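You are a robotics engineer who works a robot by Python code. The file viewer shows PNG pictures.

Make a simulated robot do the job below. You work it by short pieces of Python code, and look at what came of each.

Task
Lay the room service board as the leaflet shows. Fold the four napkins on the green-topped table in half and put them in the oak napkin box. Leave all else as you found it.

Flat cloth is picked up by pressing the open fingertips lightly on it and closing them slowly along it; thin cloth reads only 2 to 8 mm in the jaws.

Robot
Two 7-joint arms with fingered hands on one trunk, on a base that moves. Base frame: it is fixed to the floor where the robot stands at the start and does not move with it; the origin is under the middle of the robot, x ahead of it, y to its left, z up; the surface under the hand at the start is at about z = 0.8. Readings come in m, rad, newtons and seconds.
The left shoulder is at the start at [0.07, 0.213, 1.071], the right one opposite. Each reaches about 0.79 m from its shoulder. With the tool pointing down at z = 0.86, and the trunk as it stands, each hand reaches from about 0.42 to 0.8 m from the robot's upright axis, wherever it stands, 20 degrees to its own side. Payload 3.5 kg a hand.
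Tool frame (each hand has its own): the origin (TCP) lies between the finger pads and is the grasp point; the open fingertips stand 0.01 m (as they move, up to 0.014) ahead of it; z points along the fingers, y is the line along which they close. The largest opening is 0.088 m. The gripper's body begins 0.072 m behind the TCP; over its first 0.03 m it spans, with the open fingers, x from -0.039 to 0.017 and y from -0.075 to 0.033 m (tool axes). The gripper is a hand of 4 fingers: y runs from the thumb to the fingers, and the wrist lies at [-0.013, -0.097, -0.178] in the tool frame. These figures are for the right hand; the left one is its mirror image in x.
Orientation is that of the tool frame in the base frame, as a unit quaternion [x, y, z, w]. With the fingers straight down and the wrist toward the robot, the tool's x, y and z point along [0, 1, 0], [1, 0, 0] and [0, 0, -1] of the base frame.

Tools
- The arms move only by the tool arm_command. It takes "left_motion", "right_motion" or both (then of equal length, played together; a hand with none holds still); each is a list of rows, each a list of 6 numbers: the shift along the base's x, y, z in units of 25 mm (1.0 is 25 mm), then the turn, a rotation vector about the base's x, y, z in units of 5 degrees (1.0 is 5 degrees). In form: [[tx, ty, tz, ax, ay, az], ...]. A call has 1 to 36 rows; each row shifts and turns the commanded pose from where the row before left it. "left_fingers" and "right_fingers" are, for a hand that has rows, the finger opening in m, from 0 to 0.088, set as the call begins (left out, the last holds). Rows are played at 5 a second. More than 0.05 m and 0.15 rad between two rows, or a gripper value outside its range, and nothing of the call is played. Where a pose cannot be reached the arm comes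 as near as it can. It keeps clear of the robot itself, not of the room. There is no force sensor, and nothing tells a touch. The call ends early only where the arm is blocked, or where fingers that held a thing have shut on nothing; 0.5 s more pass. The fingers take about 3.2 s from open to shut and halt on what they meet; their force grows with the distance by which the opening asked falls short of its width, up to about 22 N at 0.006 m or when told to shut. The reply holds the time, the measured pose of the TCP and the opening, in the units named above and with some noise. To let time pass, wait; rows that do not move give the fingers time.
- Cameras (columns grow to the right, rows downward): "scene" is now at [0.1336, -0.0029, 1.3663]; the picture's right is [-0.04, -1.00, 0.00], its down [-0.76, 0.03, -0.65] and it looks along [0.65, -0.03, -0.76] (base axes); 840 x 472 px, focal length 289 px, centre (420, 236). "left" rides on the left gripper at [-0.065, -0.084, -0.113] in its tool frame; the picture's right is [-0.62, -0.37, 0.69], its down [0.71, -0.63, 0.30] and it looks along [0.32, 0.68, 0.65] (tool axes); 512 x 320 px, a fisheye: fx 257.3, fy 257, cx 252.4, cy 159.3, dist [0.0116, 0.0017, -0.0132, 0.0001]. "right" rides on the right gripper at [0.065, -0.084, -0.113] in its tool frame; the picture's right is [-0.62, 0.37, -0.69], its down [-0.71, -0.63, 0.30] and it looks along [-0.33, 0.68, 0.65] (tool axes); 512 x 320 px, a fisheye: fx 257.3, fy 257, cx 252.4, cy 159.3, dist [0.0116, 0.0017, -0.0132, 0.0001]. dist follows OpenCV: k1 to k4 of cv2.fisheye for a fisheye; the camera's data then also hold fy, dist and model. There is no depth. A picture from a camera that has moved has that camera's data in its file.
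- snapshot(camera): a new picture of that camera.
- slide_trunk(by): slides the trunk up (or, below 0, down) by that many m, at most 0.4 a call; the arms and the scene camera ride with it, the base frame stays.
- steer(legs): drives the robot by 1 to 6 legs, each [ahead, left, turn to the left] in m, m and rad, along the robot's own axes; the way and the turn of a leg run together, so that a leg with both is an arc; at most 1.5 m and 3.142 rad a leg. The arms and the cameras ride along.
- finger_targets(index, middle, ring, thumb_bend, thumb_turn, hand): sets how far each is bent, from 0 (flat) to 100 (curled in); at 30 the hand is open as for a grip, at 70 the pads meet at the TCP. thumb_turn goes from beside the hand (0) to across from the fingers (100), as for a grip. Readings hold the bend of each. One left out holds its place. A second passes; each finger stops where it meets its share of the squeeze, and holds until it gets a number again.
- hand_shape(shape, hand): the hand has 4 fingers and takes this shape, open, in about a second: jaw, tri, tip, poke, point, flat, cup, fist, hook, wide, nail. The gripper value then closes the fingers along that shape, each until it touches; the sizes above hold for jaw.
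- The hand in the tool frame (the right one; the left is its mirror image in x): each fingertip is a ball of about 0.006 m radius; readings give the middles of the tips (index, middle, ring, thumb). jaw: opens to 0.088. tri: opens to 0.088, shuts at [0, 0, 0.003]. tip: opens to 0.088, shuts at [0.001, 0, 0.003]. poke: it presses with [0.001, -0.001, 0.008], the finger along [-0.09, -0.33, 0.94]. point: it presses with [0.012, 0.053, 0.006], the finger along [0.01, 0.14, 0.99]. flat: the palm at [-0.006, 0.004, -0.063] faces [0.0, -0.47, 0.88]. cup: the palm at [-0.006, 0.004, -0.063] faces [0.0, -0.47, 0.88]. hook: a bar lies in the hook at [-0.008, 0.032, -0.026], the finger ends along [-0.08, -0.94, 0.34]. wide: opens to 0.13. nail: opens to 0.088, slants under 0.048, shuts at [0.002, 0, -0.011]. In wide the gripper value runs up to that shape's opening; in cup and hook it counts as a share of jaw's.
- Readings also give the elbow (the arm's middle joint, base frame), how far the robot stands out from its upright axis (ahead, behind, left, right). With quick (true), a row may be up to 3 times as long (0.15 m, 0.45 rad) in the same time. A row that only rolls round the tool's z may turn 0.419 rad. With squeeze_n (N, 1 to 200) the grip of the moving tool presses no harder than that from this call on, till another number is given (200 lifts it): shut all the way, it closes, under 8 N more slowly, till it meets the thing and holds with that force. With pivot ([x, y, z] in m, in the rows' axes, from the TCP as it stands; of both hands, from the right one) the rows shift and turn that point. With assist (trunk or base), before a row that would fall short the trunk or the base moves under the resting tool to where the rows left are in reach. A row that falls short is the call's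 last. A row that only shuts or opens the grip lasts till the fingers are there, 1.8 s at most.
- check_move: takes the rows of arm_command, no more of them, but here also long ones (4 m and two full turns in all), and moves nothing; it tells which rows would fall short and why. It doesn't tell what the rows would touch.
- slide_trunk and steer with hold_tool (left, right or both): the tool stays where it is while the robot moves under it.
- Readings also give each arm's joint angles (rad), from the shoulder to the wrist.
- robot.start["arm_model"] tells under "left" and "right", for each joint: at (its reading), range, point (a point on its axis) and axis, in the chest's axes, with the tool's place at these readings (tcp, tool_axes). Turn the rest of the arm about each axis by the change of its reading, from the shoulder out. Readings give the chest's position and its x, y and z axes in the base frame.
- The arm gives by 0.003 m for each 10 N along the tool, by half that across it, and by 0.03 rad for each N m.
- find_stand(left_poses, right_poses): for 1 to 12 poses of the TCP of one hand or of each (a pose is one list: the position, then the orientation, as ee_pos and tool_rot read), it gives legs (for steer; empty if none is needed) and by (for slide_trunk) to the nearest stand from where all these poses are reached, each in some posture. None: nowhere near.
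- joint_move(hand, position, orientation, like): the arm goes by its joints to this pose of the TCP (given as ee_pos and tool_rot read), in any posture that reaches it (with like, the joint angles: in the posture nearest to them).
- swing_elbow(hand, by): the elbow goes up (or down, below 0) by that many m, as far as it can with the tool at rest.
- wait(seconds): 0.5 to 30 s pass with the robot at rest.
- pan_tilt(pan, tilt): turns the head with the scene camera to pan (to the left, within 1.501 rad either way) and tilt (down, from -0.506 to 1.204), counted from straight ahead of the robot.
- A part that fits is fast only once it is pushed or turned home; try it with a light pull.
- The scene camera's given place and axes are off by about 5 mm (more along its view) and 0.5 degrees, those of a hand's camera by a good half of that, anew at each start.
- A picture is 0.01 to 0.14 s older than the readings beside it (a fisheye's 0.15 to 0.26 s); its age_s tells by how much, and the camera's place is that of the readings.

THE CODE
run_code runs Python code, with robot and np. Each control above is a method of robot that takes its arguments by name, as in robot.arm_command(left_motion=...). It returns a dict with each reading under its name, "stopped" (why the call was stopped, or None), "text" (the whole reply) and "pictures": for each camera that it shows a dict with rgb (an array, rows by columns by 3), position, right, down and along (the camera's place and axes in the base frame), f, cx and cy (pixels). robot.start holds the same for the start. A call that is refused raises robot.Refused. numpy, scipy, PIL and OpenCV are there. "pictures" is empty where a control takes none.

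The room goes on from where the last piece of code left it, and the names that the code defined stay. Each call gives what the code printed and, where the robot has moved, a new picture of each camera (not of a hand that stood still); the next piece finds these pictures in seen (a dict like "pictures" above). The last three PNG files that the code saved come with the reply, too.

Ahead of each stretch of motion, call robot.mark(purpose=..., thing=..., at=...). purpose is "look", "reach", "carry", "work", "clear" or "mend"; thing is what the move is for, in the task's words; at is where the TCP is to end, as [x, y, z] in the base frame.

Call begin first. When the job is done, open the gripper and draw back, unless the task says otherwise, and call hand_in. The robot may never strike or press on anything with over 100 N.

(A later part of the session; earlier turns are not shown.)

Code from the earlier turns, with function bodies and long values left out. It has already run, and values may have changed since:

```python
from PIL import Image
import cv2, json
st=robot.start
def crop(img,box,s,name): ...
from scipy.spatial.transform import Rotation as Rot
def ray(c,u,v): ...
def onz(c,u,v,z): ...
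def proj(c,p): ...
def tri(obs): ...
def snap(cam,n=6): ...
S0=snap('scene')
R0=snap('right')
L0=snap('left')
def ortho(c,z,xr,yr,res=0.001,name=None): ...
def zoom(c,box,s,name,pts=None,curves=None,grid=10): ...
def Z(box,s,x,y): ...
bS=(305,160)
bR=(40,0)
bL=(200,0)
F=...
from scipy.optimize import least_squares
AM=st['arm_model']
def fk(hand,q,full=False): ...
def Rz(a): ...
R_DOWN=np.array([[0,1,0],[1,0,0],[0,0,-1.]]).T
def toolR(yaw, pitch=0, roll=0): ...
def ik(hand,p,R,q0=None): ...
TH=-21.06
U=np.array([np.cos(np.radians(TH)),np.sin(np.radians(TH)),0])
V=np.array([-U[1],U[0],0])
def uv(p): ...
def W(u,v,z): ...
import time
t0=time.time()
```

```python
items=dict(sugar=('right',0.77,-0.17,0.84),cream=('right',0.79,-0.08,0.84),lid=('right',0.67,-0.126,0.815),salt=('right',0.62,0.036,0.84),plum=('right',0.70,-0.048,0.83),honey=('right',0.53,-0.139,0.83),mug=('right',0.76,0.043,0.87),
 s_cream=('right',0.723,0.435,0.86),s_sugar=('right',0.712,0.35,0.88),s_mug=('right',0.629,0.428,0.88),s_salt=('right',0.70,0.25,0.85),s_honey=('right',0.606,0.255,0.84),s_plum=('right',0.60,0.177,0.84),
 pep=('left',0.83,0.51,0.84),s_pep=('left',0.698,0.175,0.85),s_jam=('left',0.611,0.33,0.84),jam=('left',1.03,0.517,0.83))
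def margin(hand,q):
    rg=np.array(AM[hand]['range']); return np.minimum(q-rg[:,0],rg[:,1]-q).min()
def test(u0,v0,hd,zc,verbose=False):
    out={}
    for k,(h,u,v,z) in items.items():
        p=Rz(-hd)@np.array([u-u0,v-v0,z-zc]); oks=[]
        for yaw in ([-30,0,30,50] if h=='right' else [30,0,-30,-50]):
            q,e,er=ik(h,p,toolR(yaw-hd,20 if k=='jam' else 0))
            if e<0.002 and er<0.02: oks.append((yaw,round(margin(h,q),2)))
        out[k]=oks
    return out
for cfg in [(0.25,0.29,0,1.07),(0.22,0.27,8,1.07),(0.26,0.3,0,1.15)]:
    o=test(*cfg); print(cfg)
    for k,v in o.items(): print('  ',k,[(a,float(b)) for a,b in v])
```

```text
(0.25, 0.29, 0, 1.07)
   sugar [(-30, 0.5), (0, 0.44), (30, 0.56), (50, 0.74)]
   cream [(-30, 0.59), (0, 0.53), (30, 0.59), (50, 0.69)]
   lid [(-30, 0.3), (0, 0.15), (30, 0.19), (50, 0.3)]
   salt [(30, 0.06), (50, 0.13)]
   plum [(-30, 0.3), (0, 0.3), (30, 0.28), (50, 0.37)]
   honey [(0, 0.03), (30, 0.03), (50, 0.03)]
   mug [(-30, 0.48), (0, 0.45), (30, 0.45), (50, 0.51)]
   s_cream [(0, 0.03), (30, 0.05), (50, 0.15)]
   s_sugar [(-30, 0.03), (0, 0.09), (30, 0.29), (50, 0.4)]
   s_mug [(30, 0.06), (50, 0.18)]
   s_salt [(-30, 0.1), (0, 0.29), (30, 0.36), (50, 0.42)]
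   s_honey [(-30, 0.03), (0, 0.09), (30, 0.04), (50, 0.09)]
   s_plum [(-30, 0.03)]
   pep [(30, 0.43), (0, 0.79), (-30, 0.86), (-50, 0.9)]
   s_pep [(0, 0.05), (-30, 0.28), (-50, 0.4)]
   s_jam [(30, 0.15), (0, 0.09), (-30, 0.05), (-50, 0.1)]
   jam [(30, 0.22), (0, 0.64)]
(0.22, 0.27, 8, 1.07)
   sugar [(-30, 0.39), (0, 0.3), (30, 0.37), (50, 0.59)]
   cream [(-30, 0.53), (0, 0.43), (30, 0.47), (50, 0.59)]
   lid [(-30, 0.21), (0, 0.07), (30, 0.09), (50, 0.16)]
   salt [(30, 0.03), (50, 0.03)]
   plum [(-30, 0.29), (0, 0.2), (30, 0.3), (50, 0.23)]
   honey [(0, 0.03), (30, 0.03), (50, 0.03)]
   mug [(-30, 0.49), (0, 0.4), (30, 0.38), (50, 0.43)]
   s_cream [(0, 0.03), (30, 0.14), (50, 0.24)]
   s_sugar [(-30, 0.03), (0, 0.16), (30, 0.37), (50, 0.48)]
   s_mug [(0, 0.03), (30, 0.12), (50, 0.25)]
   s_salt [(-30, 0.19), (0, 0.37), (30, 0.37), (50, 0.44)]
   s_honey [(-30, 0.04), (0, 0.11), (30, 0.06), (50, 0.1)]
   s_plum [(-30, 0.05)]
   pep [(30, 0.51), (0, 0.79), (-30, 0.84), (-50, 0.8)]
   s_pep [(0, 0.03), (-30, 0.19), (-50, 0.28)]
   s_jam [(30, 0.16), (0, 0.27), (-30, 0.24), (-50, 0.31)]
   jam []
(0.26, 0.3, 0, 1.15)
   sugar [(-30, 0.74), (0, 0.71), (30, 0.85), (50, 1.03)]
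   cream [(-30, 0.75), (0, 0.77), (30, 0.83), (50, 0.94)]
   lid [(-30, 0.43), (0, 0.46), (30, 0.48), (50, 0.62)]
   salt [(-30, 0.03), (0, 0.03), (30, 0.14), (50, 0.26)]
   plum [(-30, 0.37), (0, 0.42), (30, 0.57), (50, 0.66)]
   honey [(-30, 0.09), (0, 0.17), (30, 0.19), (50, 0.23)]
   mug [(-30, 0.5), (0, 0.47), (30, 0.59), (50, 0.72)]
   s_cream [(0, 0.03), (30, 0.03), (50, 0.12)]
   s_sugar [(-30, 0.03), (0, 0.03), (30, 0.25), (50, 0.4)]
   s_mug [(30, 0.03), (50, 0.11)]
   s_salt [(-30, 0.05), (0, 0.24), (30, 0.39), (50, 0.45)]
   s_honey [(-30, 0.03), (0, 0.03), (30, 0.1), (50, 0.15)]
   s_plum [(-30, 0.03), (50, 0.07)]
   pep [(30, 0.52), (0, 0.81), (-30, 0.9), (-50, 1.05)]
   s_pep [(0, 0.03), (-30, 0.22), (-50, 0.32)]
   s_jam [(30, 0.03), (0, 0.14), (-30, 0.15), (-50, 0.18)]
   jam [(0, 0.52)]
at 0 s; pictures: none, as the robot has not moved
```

```python
for cfg in [(0.19,0.31,0,1.10),(0.19,0.27,6,1.10),(0.19,0.35,-5,1.10)]:
    o=test(*cfg); print(cfg)
    for k,v in o.items(): print('  ',k,[(a,float(b)) for a,b in v])
```

```text
(0.19, 0.31, 0, 1.1)
   sugar [(-30, 0.79), (0, 0.81), (30, 0.91), (50, 0.49)]
   cream [(-30, 0.83), (0, 0.8), (30, 0.91), (50, 0.88)]
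   lid [(-30, 0.57), (0, 0.46), (30, 0.56), (50, 0.7)]
   salt [(-30, 0.19), (0, 0.19), (30, 0.32), (50, 0.44)]
   plum [(-30, 0.59), (0, 0.58), (30, 0.61), (50, 0.7)]
   honey [(-30, 0.09), (0, 0.03), (30, 0.06), (50, 0.14)]
   mug [(-30, 0.68), (0, 0.65), (30, 0.68), (50, 0.76)]
   s_cream [(0, 0.03), (30, 0.07), (50, 0.16)]
   s_sugar [(-30, 0.03), (0, 0.12), (30, 0.32), (50, 0.4)]
   s_mug [(0, 0.03), (30, 0.1), (50, 0.22)]
   s_salt [(-30, 0.16), (0, 0.36), (30, 0.58), (50, 0.65)]
   s_honey [(-30, 0.05), (0, 0.24), (30, 0.24), (50, 0.31)]
   s_plum [(-30, 0.21), (0, 0.12), (30, 0.16), (50, 0.25)]
   pep [(30, 0.5), (0, 0.83), (-30, 0.91), (-50, 0.88)]
   s_pep [(0, 0.07), (-30, 0.28), (-50, 0.33)]
   s_jam [(30, 0.17), (0, 0.38), (-30, 0.32), (-50, 0.37)]
   jam []
(0.19, 0.27, 6, 1.1)
   sugar [(-30, 0.65), (0, 0.61), (30, 0.75), (50, 0.93)]
   cream [(-30, 0.74), (0, 0.68), (30, 0.75), (50, 0.88)]
   lid [(-30, 0.46), (0, 0.31), (30, 0.33), (50, 0.46)]
   salt [(-30, 0.11), (0, 0.09), (30, 0.2), (50, 0.32)]
   plum [(-30, 0.47), (0, 0.47), (30, 0.45), (50, 0.54)]
   honey [(-30, 0.03), (0, 0.03), (30, 0.03), (50, 0.03)]
   mug [(-30, 0.66), (0, 0.59), (30, 0.6), (50, 0.65)]
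   s_cream [(0, 0.03), (30, 0.08), (50, 0.17)]
   s_sugar [(-30, 0.03), (0, 0.11), (30, 0.32), (50, 0.42)]
   s_mug [(0, 0.03), (30, 0.09), (50, 0.21)]
   s_salt [(-30, 0.16), (0, 0.34), (30, 0.54), (50, 0.61)]
   s_honey [(-30, 0.04), (0, 0.19), (30, 0.22), (50, 0.26)]
   s_plum [(-30, 0.16), (0, 0.08), (30, 0.09), (50, 0.17)]
   pep [(30, 0.55), (0, 0.76), (-30, 0.8), (-50, 0.75)]
   s_pep [(0, 0.1), (-30, 0.26), (-50, 0.3)]
   s_jam [(30, 0.19), (0, 0.38), (-30, 0.35), (-50, 0.42)]
   jam []
(0.19, 0.35, -5, 1.1)
   sugar [(-30, 0.93), (0, 0.98), (30, 0.44)]
   cream [(-30, 0.85), (0, 0.92), (30, 0.89), (50, 0.45)]
   lid [(-30, 0.67), (0, 0.64), (30, 0.76), (50, 0.92)]
   salt [(-30, 0.28), (0, 0.3), (30, 0.45), (50, 0.54)]
   plum [(-30, 0.71), (0, 0.67), (30, 0.74), (50, 0.85)]
   honey [(-30, 0.16), (0, 0.1), (30, 0.17), (50, 0.29)]
   mug [(-30, 0.67), (0, 0.71), (30, 0.77), (50, 0.86)]
   s_cream [(0, 0.03), (30, 0.09), (50, 0.16)]
   s_sugar [(-30, 0.03), (0, 0.15), (30, 0.33), (50, 0.4)]
   s_mug [(0, 0.03), (30, 0.14), (50, 0.24)]
   s_salt [(-30, 0.18), (0, 0.39), (30, 0.58), (50, 0.64)]
   s_honey [(-30, 0.09), (0, 0.27), (30, 0.27), (50, 0.35)]
   s_plum [(-30, 0.24), (0, 0.16), (30, 0.22), (50, 0.33)]
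   pep [(30, 0.44), (0, 0.82), (-30, 0.97), (-50, 0.96)]
   s_pep [(0, 0.03), (-30, 0.25), (-50, 0.32)]
   s_jam [(30, 0.13), (0, 0.32), (-30, 0.33), (-50, 0.36)]
   jam []
at 0 s; pictures: none, as the robot has not moved
```

```python
LAST=[st]
def base(): return np.array(LAST[0]['robot x, y, heading'])
def leg_to(u,v,hd):
    x,y,h=base(); tgt=W(u,v,0); dth=np.radians(TH+hd)-h
    d=Rz(-np.degrees(h))@(tgt-np.array([x,y,0]))
    if abs(dth)>1e-4:
        A=np.array([[np.sin(dth),-(1-np.cos(dth))],[1-np.cos(dth),np.sin(dth)]])/dth
        d[:2]=np.linalg.solve(A,d[:2])
    return [float(d[0]),float(d[1]),float(dth)]
lg=leg_to(0.18,0.32,0);print(lg)
robot.mark(purpose="reach",thing="sugar bowl for the room service board",at=[float(v) for v in W(0.697,0.092,0.967)])
r=robot.slide_trunk(by=0.03);LAST[0]=r
r=robot.steer(legs=[lg]);LAST[0]=r
print(r['text']); print(uv(base()),np.degrees(base()[2])-TH)
S1=snap('scene');R1=snap('right');L1=snap('left')
zoom(S1,(300,100,840,400),3,'a.png',grid=20)
```

```text
[0.23383058706835716, 0.2819752056876172, -0.3665663404700058]
t: 4.0
left_ee_pos: [0.7913, 0.3147, 0.9573]
left_tool_rot: [0.824, 0.567, -0.003, -0.002]
left_finger_gap: 0.0876
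left_shape: jaw
left_bend: [30.0, 30.0, 30.0, 30.0, 97.0]
left_fingertips: [[-0.0045, 0.0491, 0.0017], [0.0086, 0.0499, 0.003], [0.0233, 0.0497, 0.0006], [0.0001, -0.0502, 0.0014]]
left_joint angles: [2.655, 0.991, 0.651, 2.286, 1.002, 0.154, -0.429]
left_elbow: [0.5989, 0.5841, 1.2461]
right_ee_pos: [0.6756, -0.172, 0.9666]
right_tool_rot: [0.825, 0.566, -0.005, -0.003]
right_finger_gap: 0.0878
right_shape: jaw
right_bend: [30.0, 30.0, 30.0, 30.0, 97.0]
right_fingertips: [[0.0058, 0.0488, 0.002], [-0.009, 0.0503, 0.003], [-0.0219, 0.0497, 0.0001], [0.0005, -0.0494, 0.0007]]
right_joint angles: [2.679, 0.447, 0.319, 2.049, 0.489, 0.0, -0.258]
right_elbow: [0.3571, -0.161, 1.3299]
trunk travel left (down, up): [-0.664, 0.176]
robot x, y, heading: [0.2765, 0.228, -0.367]
stands out: [0.58, 0.26, 0.52, 0.4]
chest position: [0.2784, 0.2255, 1.1006]
chest axes: [[0.9333, -0.359, -0.0024], [0.359, 0.9333, -0.0003], [0.0023, -0.0006, 1.0]]
head pan, tilt: [-0.044, 0.859]
[0.1761 0.3121] 0.032448918698786855
at 4 s; pictures: scene, right, left, a.png
```

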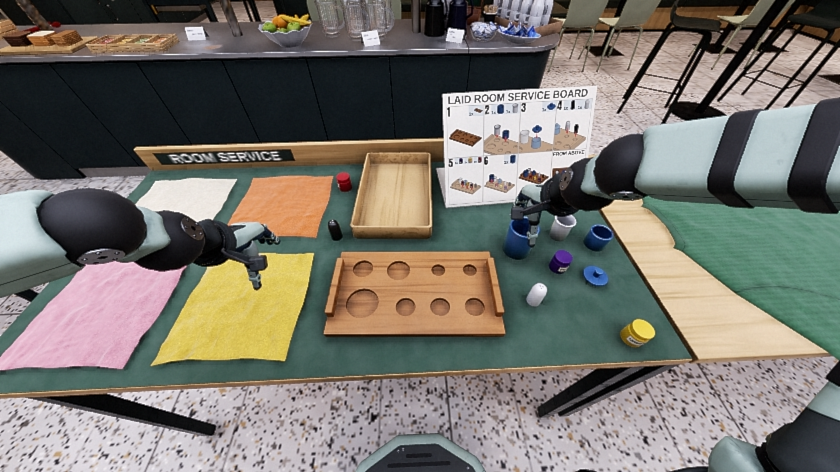

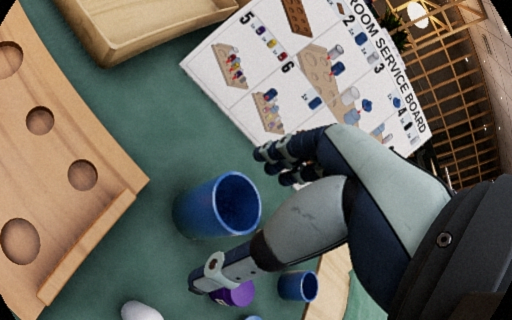

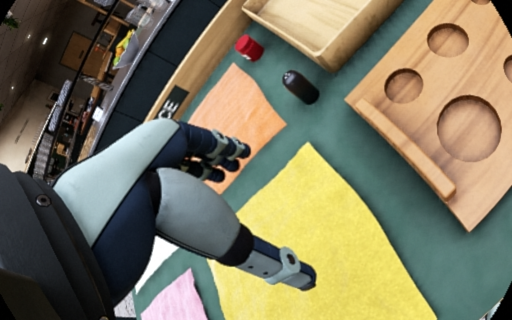

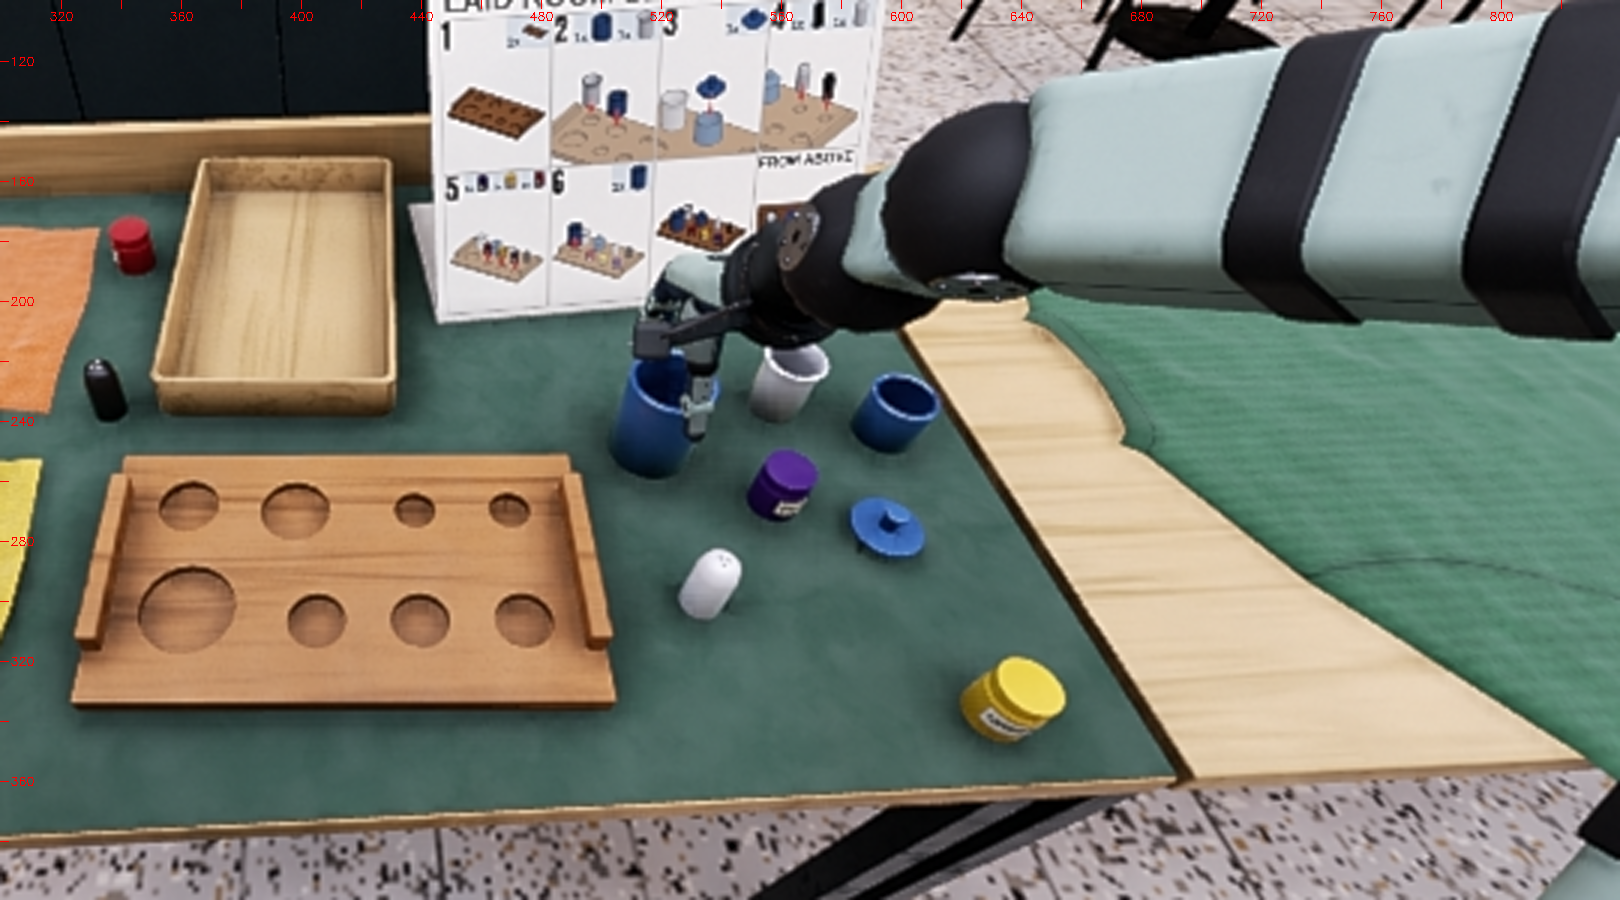

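```python
from scipy.ndimage import map_coordinates, gaussian_filter1d
S0['cam']='scene';S1['cam']='scene';R0['cam']='right';R1['cam']='right';L0['cam']='left';L1['cam']='left'
def rays(c,uvs):
    uvs=np.atleast_2d(np.array(uvs,float))
    if c.get('model')=='fisheye':
        x=(uvs[:,0]-c['cx'])/c['f']; y=(uvs[:,1]-c['cy'])/c['fy']; td=np.hypot(x,y); k=c['dist']; th=td.copy()
        for _ in range(8):
            th-=(th*(1+k[0]*th**2+k[1]*th**4+k[2]*th**6+k[3]*th**8)-td)/(1+3*k[0]*th**2+5*k[1]*th**4+7*k[2]*th**6+9*k[3]*th**8)
        s=np.sin(th)/np.maximum(td,1e-9); l=np.stack([x*s,y*s,np.cos(th)],1)
    else:
        l=np.stack([(uvs[:,0]-c['cx'])/c['f'],(uvs[:,1]-c['cy'])/c['f'],np.ones(len(uvs))],1)
    d=l@np.array([c['right'],c['down'],c['along']]); return d/np.linalg.norm(d,axis=1)[:,None]
def onzs(c,uvs,z):
    d=rays(c,uvs); return c['position']+d*((z-c['position'][2])/d[:,2])[:,None]
def circ(p,r,n=72):
    a=np.linspace(0,2*np.pi,n,endpoint=False); return np.array(p)+r*np.stack([np.cos(a),np.sin(a),0*a],1)
def samp(img,uvs):
    if img.ndim==2: return map_coordinates(img.astype(float),[uvs[...,1],uvs[...,0]],order=1,mode='nearest')
    return np.stack([map_coordinates(img[...,i].astype(float),[uvs[...,1],uvs[...,0]],order=1,mode='nearest') for i in range(3)],-1)
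def rim_edges(c,ctr,r,z,w=0.004,n=60):
    # outer rim of a socket: brightness rises going outward
    g=c['rgb'].astype(float).mean(2); H,Wd=g.shape
    for it in range(3):
        a=np.linspace(0,2*np.pi,n,endpoint=False); rs=np.linspace(r-w,r+w,41)
        Pw=np.stack([ctr[0]+np.outer(np.cos(a),rs),ctr[1]+np.outer(np.sin(a),rs),np.full((n,41),z)],-1)
        q=proj(c,Pw.reshape(-1,3)).reshape(n,41,2)
        ok=(q[...,0].min(1)>1)&(q[...,0].max(1)<Wd-2)&(q[...,1].min(1)>1)&(q[...,1].max(1)<H-2)
        d=gaussian_filter1d(samp(g,q),2.5,axis=1,order=1); j=d[:,2:-2].argmax(1)+2; sg=d[np.arange(n),j]
        ok&=(j>2)&(j<38)&(sg>0.15)
        E=Pw[np.arange(n),j][ok]; e=q[np.arange(n),j][ok]
        if len(E)<10: return None
        s=least_squares(lambda x:(np.hypot(E[:,0]-x[0],E[:,1]-x[1])-x[2])*1000,[ctr[0],ctr[1],r],loss='cauchy',f_scale=0.5)
        ctr=s.x[:2]; r=s.x[2]; w=max(w*0.75,0.0025)
    return e[np.abs(s.fun)<0.9],ctr,r
SR=dict(cream=0.0235,sugar=0.0275,salt=0.0165,pep=0.0165,mug=0.036,jam=0.022,honey=0.022,plum=0.022)
init={'S0':dict(cream=Z(bS,8,443,186),sugar=Z(bS,8,645,249),salt=Z(bS,8,892,313),pep=Z(bS,8,1097,366),mug=Z(bS,8,343,353),jam=Z(bS,8,577,440),honey=Z(bS,8,785,498),plum=Z(bS,8,1003,559)),
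'S1':{k:Z((300,100),3,*v) for k,v in dict(cream=(189,506),sugar=(295,511),salt=(414,510),pep=(509,510),mug=(187,610),jam=(317,621),honey=(420,621),plum=(524,621)).items()},
'R0':dict(plum=Z(bR,7,467,362),honey=Z(bR,7,384,54),pep=Z(bR,7,915,335),salt=Z(bR,7,802,62)),
'L0':dict(mug=Z(bL,6,478,293),cream=Z(bL,6,401,149),jam=Z(bL,6,777,101)),
'R1':dict(salt=(39.5,120),pep=(82.5,174.5),plum=(19.5,241),sugar=(3,60)),
'L1':dict(mug=(469,128),cream=(404,85.5),sugar=(447.5,40))}
PIC=dict(S0=S0,S1=S1,R0=R0,R1=R1,L0=L0,L1=L1)
RIM={}
for n,dd in init.items():
    for k,p in dd.items():
        o=rim_edges(PIC[n],onz(PIC[n],*p,0.81),SR[k],0.81)
        if o is None: print(n,k,'none'); continue
        RIM[n,k]=o[0]; print(n,k,uv(o[1]),round(o[2],4),len(o[0]))
zoom(S1,(320,245,510,340),7,'a.png',curves=[v for (n,k),v in RIM.items() if n=='S1'])
zoom(R1,(0,0,340,320),3,'b.png',curves=[v for (n,k),v in RIM.items() if n=='R1'])
zoom(L1,(180,0,512,320),3,'c.png',curves=[v for (n,k),v in RIM.items() if n=='L1'])
```

```text
S0 cream [0.7215 0.4364] 0.0242 37
S0 sugar [0.7128 0.35  ] 0.0275 51
S0 salt [0.7094 0.253 ] 0.0162 51
S0 pep [0.7062 0.1767] 0.0164 50
S0 mug [0.6287 0.4292] 0.0361 49
S0 jam [0.6147 0.3333] 0.0217 57
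S0 honey [0.6119 0.2569] 0.0217 53
S0 plum [0.6087 0.1801] 0.0217 56
S1 cream [0.7156 0.4298] 0.0242 55
S1 sugar [0.707  0.3433] 0.0279 58
S1 salt [0.7033 0.2466] 0.0166 57
S1 pep [0.7003 0.1699] 0.0167 58
S1 mug [0.6231 0.4232] 0.0361 57
S1 jam [0.6093 0.3269] 0.0218 58
S1 honey [0.6062 0.2506] 0.0218 59
S1 plum [0.6031 0.1741] 0.0219 60
R0 plum [0.5931 0.1732] 0.0213 59
R0 honey [0.5958 0.2474] 0.0211 40
R0 pep [0.6872 0.1695] 0.0161 60
R0 salt [0.6895 0.2439] 0.016 46
L0 mug [0.6206 0.4249] 0.036 40
L0 cream [0.7125 0.4318] 0.0242 33
L0 jam [0.6079 0.3279] 0.0219 56
R1 salt [0.6883 0.2454] 0.0166 60
R1 pep [0.6855 0.1702] 0.0166 60
R1 plum [0.5901 0.1735] 0.0217 49
R1 sugar [0.6916 0.3407] 0.0276 32
L1 mug [0.6129 0.4188] 0.0366 60
L1 cream [0.7061 0.4258] 0.0246 60
L1 sugar [0.6978 0.3383] 0.0283 60
at 4 s; pictures: a.png, b.png, c.png
```

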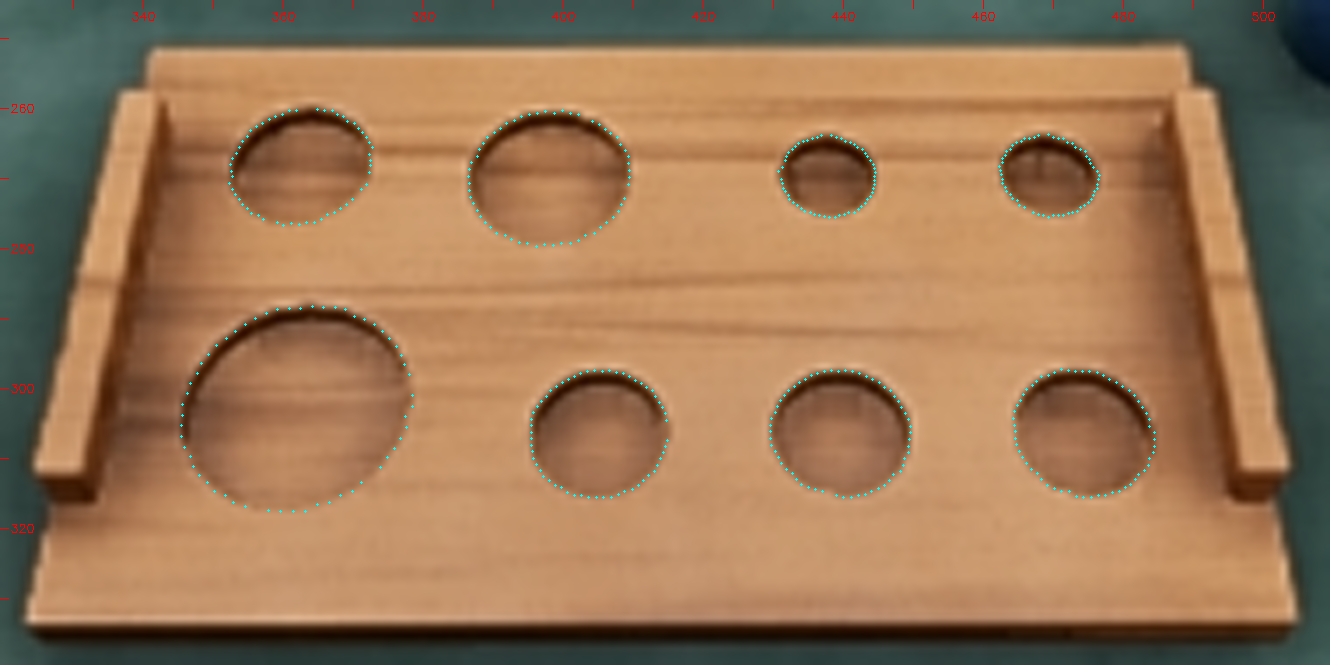

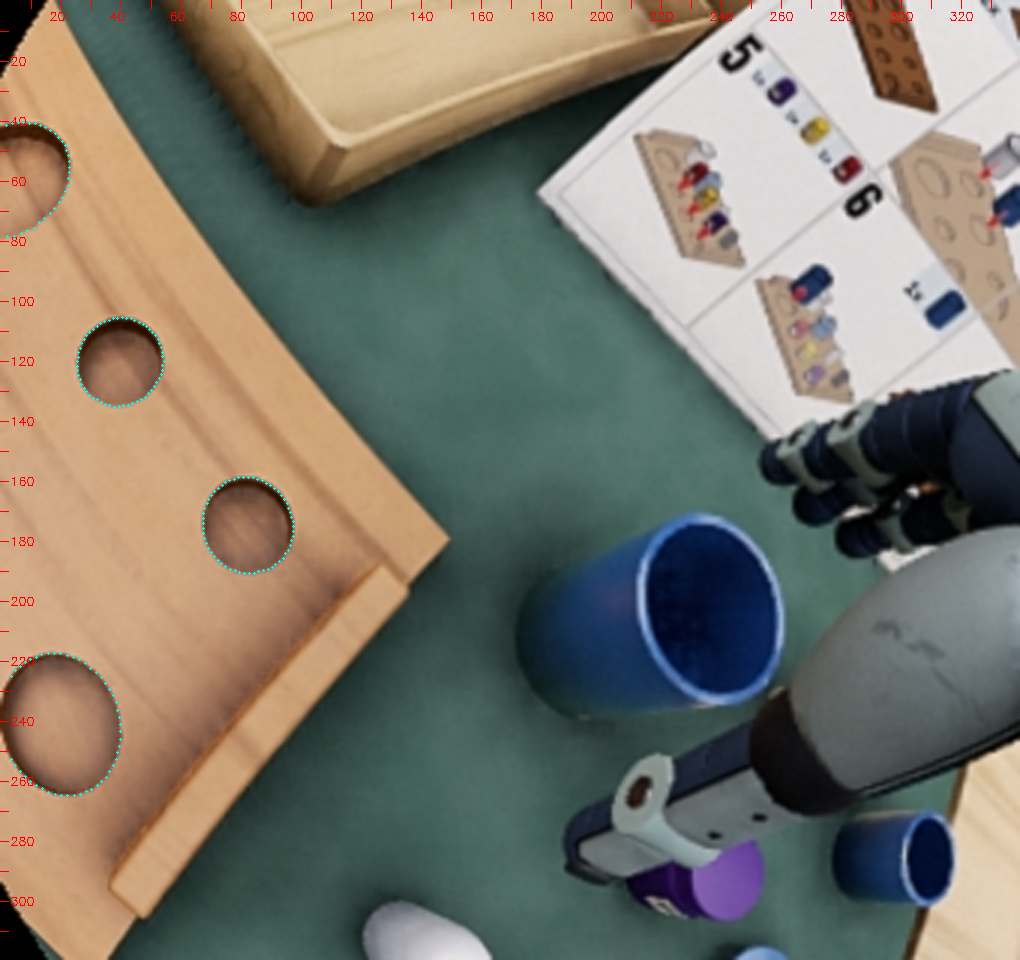

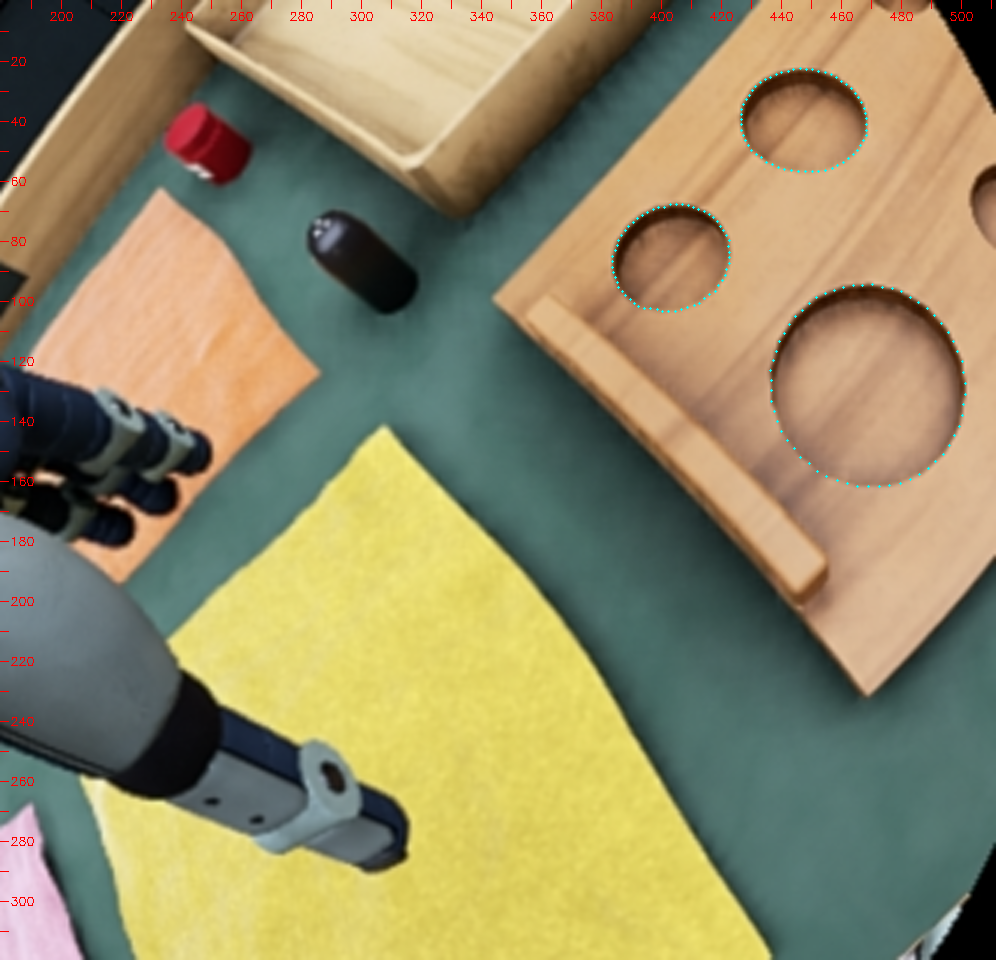

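```python
def planemap(c,o,ex,ey,nx,ny,res):
    I,J=np.meshgrid(np.arange(ny),np.arange(nx),indexing='ij')
    Pw=o+J[...,None]*res*ex+I[...,None]*res*ey
    q=proj(c,Pw.reshape(-1,3)).reshape(ny,nx,2).astype(np.float32)
    front=((Pw-c['position'])@c['along'])>0.02
    q[~front]=-10
    return cv2.remap(c['rgb'],q[...,0],q[...,1],cv2.INTER_CUBIC),Pw
def match_plane(ca,cb,o,ex,ey,nx,ny,res,hw=14,sr=14,step=20,thr=0.8,minstd=12):
    A,Pw=planemap(ca,o,ex,ey,nx,ny,res);B,_=planemap(cb,o,ex,ey,nx,ny,res)
    a=cv2.GaussianBlur(A.mean(2).astype(np.float32),(0,0),1);b=cv2.GaussianBlur(B.mean(2).astype(np.float32),(0,0),1)
    out=[]
    for i in range(hw+sr,ny-hw-sr,step):
        for j in range(hw+sr,nx-hw-sr,step):
            t=a[i-hw:i+hw+1,j-hw:j+hw+1]; w=b[i-hw-sr:i+hw+sr+1,j-hw-sr:j+hw+sr+1]
            if t.std()<minstd or t.min()==0 or w.min()==0: continue
            m=cv2.matchTemplate(w,t,cv2.TM_CCOEFF_NORMED); y,x=np.unravel_index(m.argmax(),m.shape)
            if m[y,x]<thr or min(x,y)<3 or max(x,y)>2*sr-3: continue
            ring=m[y-3:y+4,x-3:x+4].copy(); ring[1:-1,1:-1]=-1
            if m[y,x]-ring.max()<0.08: continue
            dx=0.5*(m[y,x-1]-m[y,x+1])/(m[y,x-1]-2*m[y,x]+m[y,x+1]); dy=0.5*(m[y-1,x]-m[y+1,x])/(m[y-1,x]-2*m[y,x]+m[y+1,x])
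            pb=Pw[i,j]+(x+dx-sr)*res*ex+(y+dy-sr)*res*ey
            out.append((proj(ca,Pw[i,j])[0],proj(cb,pb)[0],Pw[i,j],pb))
    return out,A,B
ex=np.array([0,-1.,0]);ey=np.array([-1.,0,0])
FM={}
m,A,B=match_plane(S0,S1,np.array([3.5,2.5,0]),ex,ey,1200,900,0.004); FM['S0','S1']=m; print(len(m))
for o in m: cv2.circle(A,(int((2.5-o[2][1])/0.004),int((3.5-o[2][0])/0.004)),3,(255,0,0),-1)
Image.fromarray(A).save('a.png')
print(np.array([o[3]-o[2] for o in m])[::8,:2])
m,A,B=match_plane(S0,L0,np.array([1.5,1.2,0]),ex,ey,500,400,0.004); FM['S0','L0']=m; print(len(m)); print(np.array([o[3]-o[2] for o in m])[::5,:2])
def tips(r,h):
    R=Rot.from_quat(r[h+'_tool_rot']).as_matrix(); return np.array(r[h+'_ee_pos'])+np.array(r[h+'_fingertips'])@R.T
ims=[zoom(S1,(225,210,295,300),7,None,pts=proj(S1,tips(r,'left'))),zoom(S1,(495,170,565,260),7,None,pts=proj(S1,tips(r,'right')))]
Image.fromarray(np.hstack(ims)).save('b.png')
ims=[zoom(L1,(190,130,330,300),5,None,pts=proj(L1,tips(r,'left'))),zoom(R1,(175,130,315,300),5,None,pts=proj(R1,tips(r,'right')))]
Image.fromarray(np.hstack(ims)).save('c.png')
```

```text
38
[[-0.0113 -0.0081]
 [-0.0037 -0.0014]
 [-0.0034 -0.0012]
 [-0.0033 -0.0012]
 [-0.0038 -0.0017]]
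102
[[-0.0194  0.0027]
 [-0.0185  0.0029]
 [-0.0183  0.0034]
 [-0.0161  0.0037]
 [-0.0167  0.0027]
 [-0.015   0.0037]
 [-0.0169  0.0023]
 [-0.015   0.0037]
 [-0.0126  0.0046]
 [-0.0155  0.0023]
 [-0.0136  0.0033]
 [-0.0116  0.0048]
 [-0.015   0.0022]
 [-0.0128  0.0027]
 [-0.0155  0.0015]
 [-0.0139  0.0017]
 [-0.0117  0.0028]
 [-0.0137  0.0011]
 [-0.0148  0.0006]
 [-0.0119  0.0009]
 [-0.0136  0.    ]]
at 4 s; pictures: a.png, b.png, c.png
```

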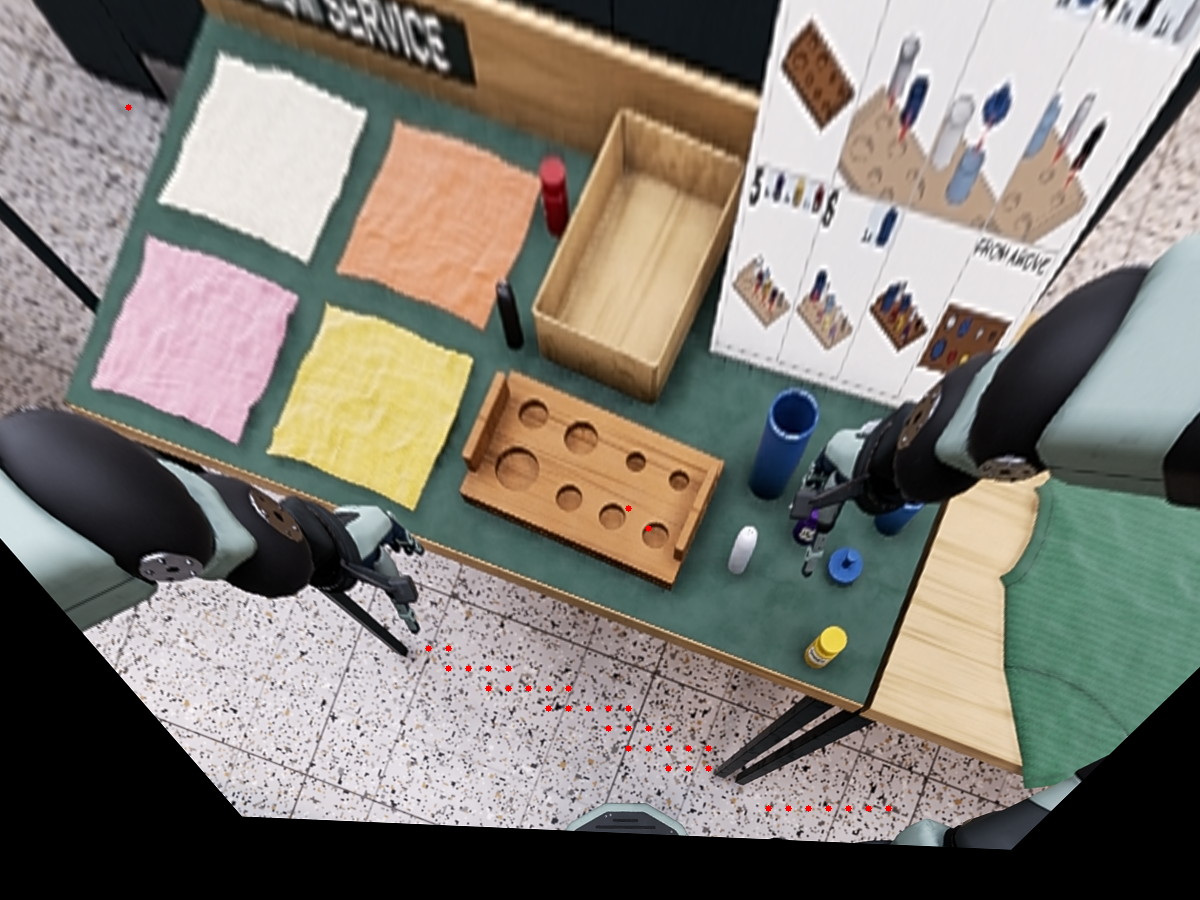

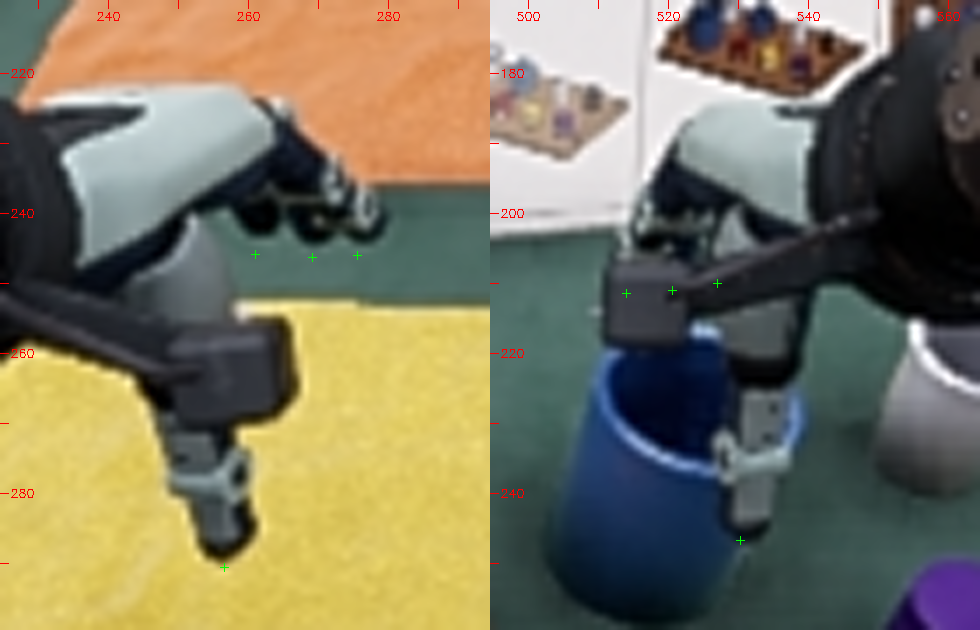

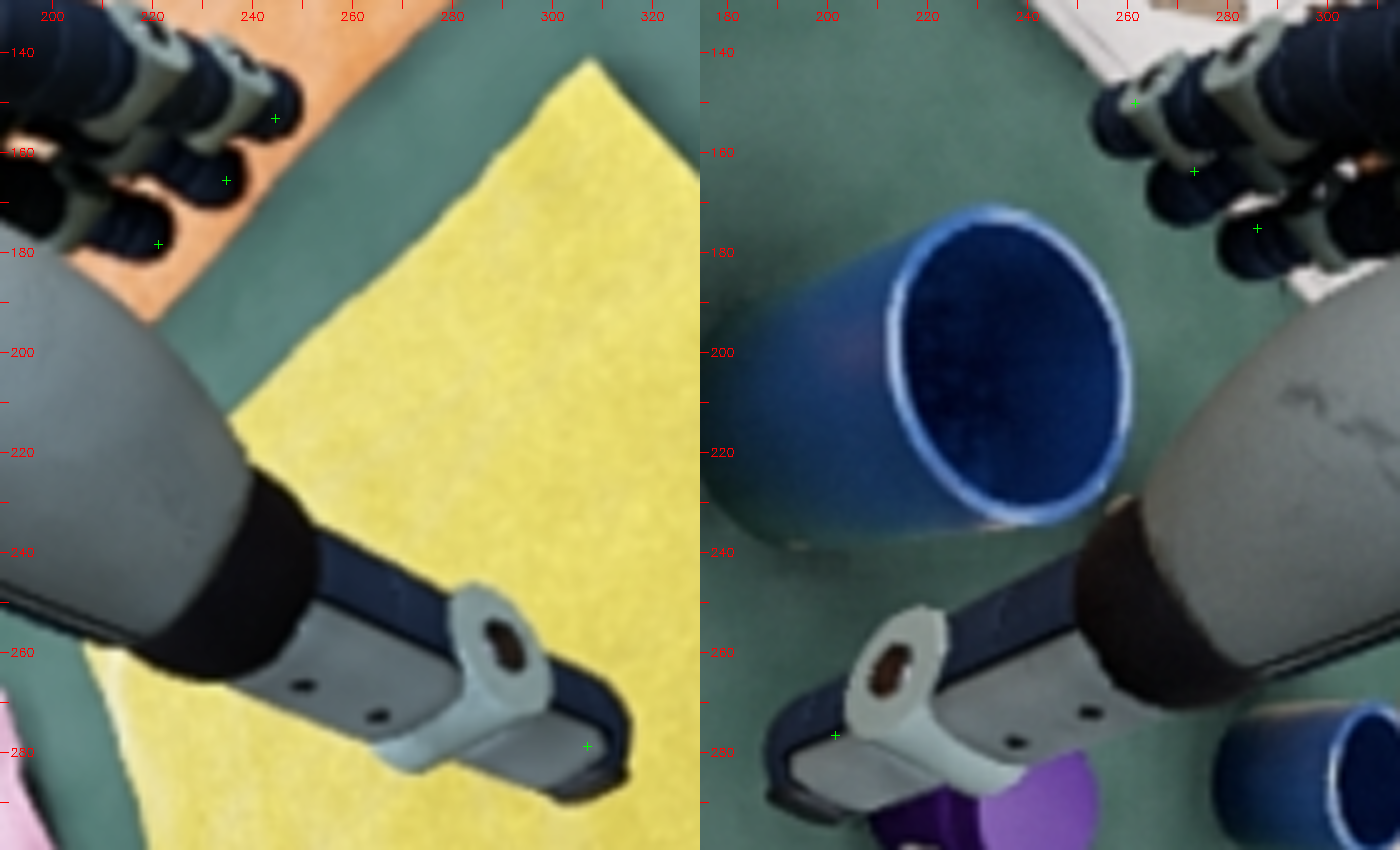

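```python
def adj(c,m,dp=np.zeros(3),dr=np.zeros(3),about=None):
    # m: mount correction in camera axes (t,rotvec); dp,dr: world shift/turn about a point
    A=np.array([c['right'],c['down'],c['along']]).T
    u_,_,v_=np.linalg.svd(A); A=u_@v_
    p=c['position']+A@m[:3]; A=A@Rot.from_rotvec(m[3:]).as_matrix()
    Rw=Rot.from_rotvec(dr).as_matrix(); o=p if about is None else np.array(about)
    p=o+Rw@(p-o)+dp; A=Rw@A
    d=dict(c); d.update(position=p,right=A[:,0],down=A[:,1],along=A[:,2]); return d
r1=r
for k in FM:
    dd=np.array([o[3]-o[2] for o in FM[k]]); md=np.median(dd,0)
    FM[k]=[o for o,e in zip(FM[k],dd) if np.linalg.norm(e-md)<0.012]
TIPOBS={'L1':[(0,242.5,150.5),(1,231,164),(2,217,175),(3,304.7,278.7)],'R1':[(0,260.5,153.5),(1,271.5,167),(2,285.5,178),(3,198.8,283.2)]}
STIP={'left':[(0,276.3,241),(1,269.5,241.3),(2,261.5,240),(3,256.3,286)],'right':[(3,530.7,243.7)]}
SK=list(SR)
def unpack(x):
    return dict(scene=x[0:6],right=x[6:12],left=x[12:18],aright=x[18:24],aleft=x[24:30],st0=x[30:36],zb=x[36],sock={k:x[37+3*i:40+3*i] for i,k in enumerate(SK)})
def camfix(n,p):
    c=PIC[n]; h=c['cam']; rr=st if n[1]=='0' else r1
    if h=='scene': c=adj(c,p[h])
    else:
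        Rb=Rz(np.degrees(rr['robot x, y, heading'][2])-TH); a=p['a'+h]
        c=adj(c,p[h],Rb@a[:3],Rb@a[3:],rr[h+'_ee_pos'])
    if n[1]=='0': c=adj(c,np.zeros(6),p['st0'][:3],p['st0'][3:],[0,0,0])
    return c
def resid(x,parts=False):
    p=unpack(x); C={n:camfix(n,p) for n in PIC}; o={}
    for (n,k),e in RIM.items():
        E=onzs(C[n],e,p['zb']); s=p['sock'][k]; dist=np.linalg.norm(E-C[n]['position'],axis=1)
        o[n+k]=(np.hypot(E[:,0]-s[0],E[:,1]-s[1])-s[2])/dist*270/0.8
    for (a,b),m in FM.items():
        Pa=onzs(C[a],[t[0] for t in m],0); o[a+b]=((proj(C[b],Pa)-np.array([t[1] for t in m]))/0.6).ravel()
    for h,n in (('left','L1'),('right','R1')):
        a=p['a'+h]; e=np.array(r1[h+'_ee_pos']); T=(tips(r1,h)-e)@Rot.from_rotvec(a[3:]).as_matrix().T+e+a[:3]
        o['tip'+n]=np.concatenate([(proj(C[n],T[i])[0]-[u,v])/1.2 for i,u,v in TIPOBS[n]])
        o['stip'+h]=np.concatenate([(proj(C['S1'],T[i])[0]-[u,v])/0.7 for i,u,v in STIP[h]])
    o['prior']=np.r_[p['scene']/[.004,.004,.007,.007,.007,.007],p['right']/[.0025,.0025,.004,.004,.004,.004],p['left']/[.0025,.0025,.004,.004,.004,.004],p['aright']/[.0025,.0025,.0025,.005,.005,.005],p['aleft']/[.0025,.0025,.0025,.005,.005,.005],p['st0']/[.003,.003,.0005,.001,.001,.004]]
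    return o if parts else np.concatenate(list(o.values()))
x0=np.zeros(37+24); x0[36]=0.81
for i,k in enumerate(SK): x0[37+3*i:39+3*i]=onz(S1,*init['S1'][k],0.81)[:2]; x0[39+3*i]=SR[k]
sol=least_squares(resid,x0,x_scale=0.003,loss='soft_l1',f_scale=2)
CAL=unpack(sol.x); cov=np.linalg.inv(sol.jac.T@sol.jac); sd=unpack(np.sqrt(np.diag(cov)))
for k in CAL:
    if k!='sock': print(k,CAL[k],sd[k])
for k in SK: print(k,uv(CAL['sock'][k]),CAL['sock'][k][2])
for k,v in resid(sol.x,True).items(): print(k,round(float(np.sqrt(np.mean(v**2))),2),end='; ')
C={n:camfix(n,CAL) for n in PIC}
```

```text
scene [ 0.0025  0.0055  0.0041 -0.0031 -0.005  -0.0027] [0.0022 0.0019 0.0026 0.0015 0.0023 0.0026]
right [ 0.0009 -0.0023  0.0021  0.0014  0.0013  0.0019] [0.0006 0.0007 0.0013 0.0033 0.0032 0.0033]
left [ 0.0021  0.0018  0.0034 -0.      0.0001 -0.0004] [0.0006 0.0007 0.0013 0.0032 0.0031 0.0031]
aright [ 0.0005  0.0028  0.0018 -0.0004 -0.0048 -0.0005] [0.0019 0.002  0.0019 0.0036 0.0035 0.0036]
aleft [ 0.001  -0.002   0.0003 -0.0002 -0.0033 -0.0014] [0.0019 0.002  0.0019 0.0033 0.0032 0.0036]
st0 [-0.0007  0.0004  0.0005  0.0006 -0.001  -0.0005] [0.001  0.0011 0.0004 0.0006 0.0006 0.0006]
zb 0.8140300788985814 0.001523653021660694
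cream [0.7035 0.4281] 0.02387709901400337
sugar [0.6954 0.3433] 0.027404045530655948
salt [0.6921 0.2485] 0.016345157302639246
pep [0.6892 0.1736] 0.016352316506202454
mug [0.613  0.4214] 0.03542319450641598
jam [0.5999 0.3269] 0.021351628989402637
honey [0.5973 0.2519] 0.02130621619776084
plum [0.5944 0.177 ] 0.02142117700121119
S0cream 0.19; S0sugar 0.26; S0salt 0.29; S0pep 0.22; S0mug 0.22; S0jam 0.21; S0honey 0.17; S0plum 0.27; S1cream 0.19; S1sugar 0.16; S1salt 0.17; S1pep 0.21; S1mug 0.21; S1jam 0.12; S1honey 0.18; S1plum 0.17; R0plum 0.29; R0honey 0.31; R0pep 0.35; R0salt 0.35; L0mug 0.38; L0cream 0.34; L0jam 0.35; R1salt 0.29; R1pep 0.29; R1plum 0.18; R1sugar 0.32; L1mug 0.29; L1cream 0.31; L1sugar 0.24; S0S1 0.26; S0L0 0.11; tipL1 0.64; stipleft 0.62; tipR1 0.44; stipright 0.89; prior 0.62;
at 4 s; pictures: none, as the robot has not moved
```

```python
print(tri([(C['S0'],331.9,165.4),(C['L0'],222.2,53.2),(C['L1'],307.6,141),(C['S1'],313.5,253.3)]))
print(tri([(C['S0'],*Z(bS,8,1106,781)),(C['R0'],*Z(bR,7,187,766))]))
print(tri([(C['S0'],*Z(bS,8,68,464)),(C['L0'],*Z(bL,6,357,640))]))
print('leaflet corner',tri([(C['S1'],445.7,207.3),(C['R1'],178.5,63.5),(C['R0'],249.7,37.5)]))
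print('rail top',tri([(C['S0'],*Z(bS,8,1150,610)),(C['R0'],*Z(bR,7,457,577))]))
def sil(c,x,y,prof,n=48):
    # silhouette of a stack of horizontal circles: convex hull, resampled
    q=np.vstack([proj(c,circ([x,y,z],r,60)) for z,r in prof]).astype(np.float32)
    h=cv2.convexHull(q)[:,0].astype(float); h=np.vstack([h,h[:1]]); s=np.r_[0,np.cumsum(np.linalg.norm(np.diff(h,axis=0),axis=1))]
    t=np.linspace(0,s[-1],n,endpoint=False); p=np.stack([np.interp(t,s,h[:,0]),np.interp(t,s,h[:,1])],1)
    tg=np.roll(p,-1,0)-np.roll(p,1,0); nm=np.stack([tg[:,1],-tg[:,0]],1); nm/=np.linalg.norm(nm,axis=1)[:,None]
    if np.mean(np.sum(nm*(p-p.mean(0)),1))<0: nm=-nm
    return p,nm,h
def hulldist(h,e):
    hh=h[:-1].astype(np.float32).reshape(-1,1,2)
    return np.array([cv2.pointPolygonTest(hh,(float(a),float(b)),True) for a,b in e])
def edges_on(c,p,nm,w,mask=None):
    ts=np.linspace(-w,w,int(8*w)+1); q=p[:,None]+ts[None,:,None]*nm[:,None]
    v=samp(c['rgb'],q); d=np.linalg.norm(gaussian_filter1d(v,2,axis=1,order=1),axis=2)*np.exp(-(ts/w)**2*0.7)
    j=d.argmax(1); i=np.arange(len(p)); e=q[i,j]; H,Wd=c['rgb'].shape[:2]
    ok=(j>1)&(j<len(ts)-2)&(d[i,j]>1.5)&(e[:,0]>2)&(e[:,0]<Wd-3)&(e[:,1]>2)&(e[:,1]<H-3)
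    if mask is not None: ok&=mask(e)
    return e[ok]
def fit_solid(cams,x0,proffn,sig,masks=None,ws=(4,3,2,1.5),show=None,s=6):
    x=np.array(x0,float); masks=masks or [None]*len(cams)
    for w in ws:
        E=[]
        for c,mk in zip(cams,masks):
            p,nm,h=sil(c,x[0],x[1],proffn(x)); E.append(edges_on(c,p,nm,w,mk))
        f=lambda y:np.concatenate([hulldist(sil(c,y[0],y[1],proffn(y))[2],e)/0.5 for c,e in zip(cams,E)]+[(y-x0)/np.array(sig)])
        so=least_squares(lambda d:f(x+d*0.01-0.01),np.ones(len(x)),diff_step=0.01,loss='cauchy',f_scale=1.0); x=x+so.x*0.01-0.01
    ims=[]
    for c,e in zip(cams,E):
        p,nm,h=sil(c,x[0],x[1],proffn(x),80); m=p.mean(0); hw=max(np.ptp(p,axis=0).max()*0.7,14); 
        im=zoom(c,(m[0]-hw,m[1]-hw,m[0]+hw,m[1]+hw),max(2,int(150/hw)),None,curves=[p],grid=0); ims.append(cv2.resize(im,(300,300)))
    return x,np.hstack(ims+[np.zeros((300,300,3),np.uint8)]*max(0,4-len(ims)))
ZT=0.797
cyl=lambda x:[(ZT,x[2]),(ZT+x[3],x[2])]
cone=lambda x:[(ZT,x[2]),(ZT+x[3],x[4])]
def dome(x):
    r=x[2];h=x[3]; return [(ZT,r),(ZT+h-r,r)]+[(ZT+h-r+r*np.sin(a),r*np.cos(a)) for a in np.radians([20,40,60,80])]
OBJ={};rows=[]
def go(k,names,px,rest,fn):
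    p=onz(C['S1'],*px,ZT); x,im=fit_solid([C[n] for n in names],[p[0],p[1]]+rest,fn,[.02,.02]+[.01]*len(rest)); OBJ[k]=x; rows.append(im); print(k,uv(x),x[2:])
go('sugar',['S1','R1'],(595,243),[0.025,0.048],cyl)
go('cream',['S1'],(559,232),[0.021,0.062,0.025],cone)
go('mug',['S0','S1','R0','R1'],(516,249.5),[0.033,0.085],cyl)
go('salt',['S0','S1','R0'],(533.5,300),[0.014,0.06],dome)
Image.fromarray(np.vstack(rows)).save('a.png');rows=[]
go('plum',['S1','R0'],(558,266),[0.019,0.043],cyl)
go('honey',['S0','S1'],(632,337.5),[0.019,0.043],cyl)
go('pep',['S0','S1','L0','L1'],(337,236),[0.014,0.06],dome)
go('jam',['S0','S1','L1'],(345,187),[0.019,0.043],cyl)
Image.fromarray(np.vstack(rows)).save('b.png')
```

```text
(array([0.9113, 0.2478, 0.8047]), [np.float64(0.001637881049947422), np.float64(0.000922661929404828), np.float64(0.00045629519163959315), np.float64(0.0011135208433532212)])
(array([ 0.542 , -0.0755,  0.7973]), [np.float64(7.713288160031653e-05), np.float64(7.713288160030072e-05)])
(array([0.691 , 0.2652, 0.7946]), [np.float64(0.0005657894139988264), np.float64(0.0005657894139988052)])
leaflet corner (array([ 0.9335, -0.1374,  0.7988]), [np.float64(0.00045163956217385856), np.float64(0.0006625038295911578), np.float64(0.00040146963642358874)])
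rail top (array([ 0.5735, -0.0892,  0.8388]), [np.float64(0.0002246802600949793), np.float64(0.00022468026009505001)])
sugar [ 0.7671 -0.1656] [0.0237 0.0469]
cream [ 0.8189 -0.0944] [0.0223 0.0466 0.0259]
mug [0.757  0.0417] [0.032  0.0862]
salt [0.6124 0.039 ] [0.0148 0.0611]
plum [ 0.6988 -0.0454] [0.0192 0.0459]
honey [ 0.521  -0.1388] [0.0201 0.045 ]
pep [0.8207 0.5105] [0.0139 0.0607]
jam [1.0236 0.5136] [0.0186 0.0468]
at 4 s; pictures: a.png, b.png
```

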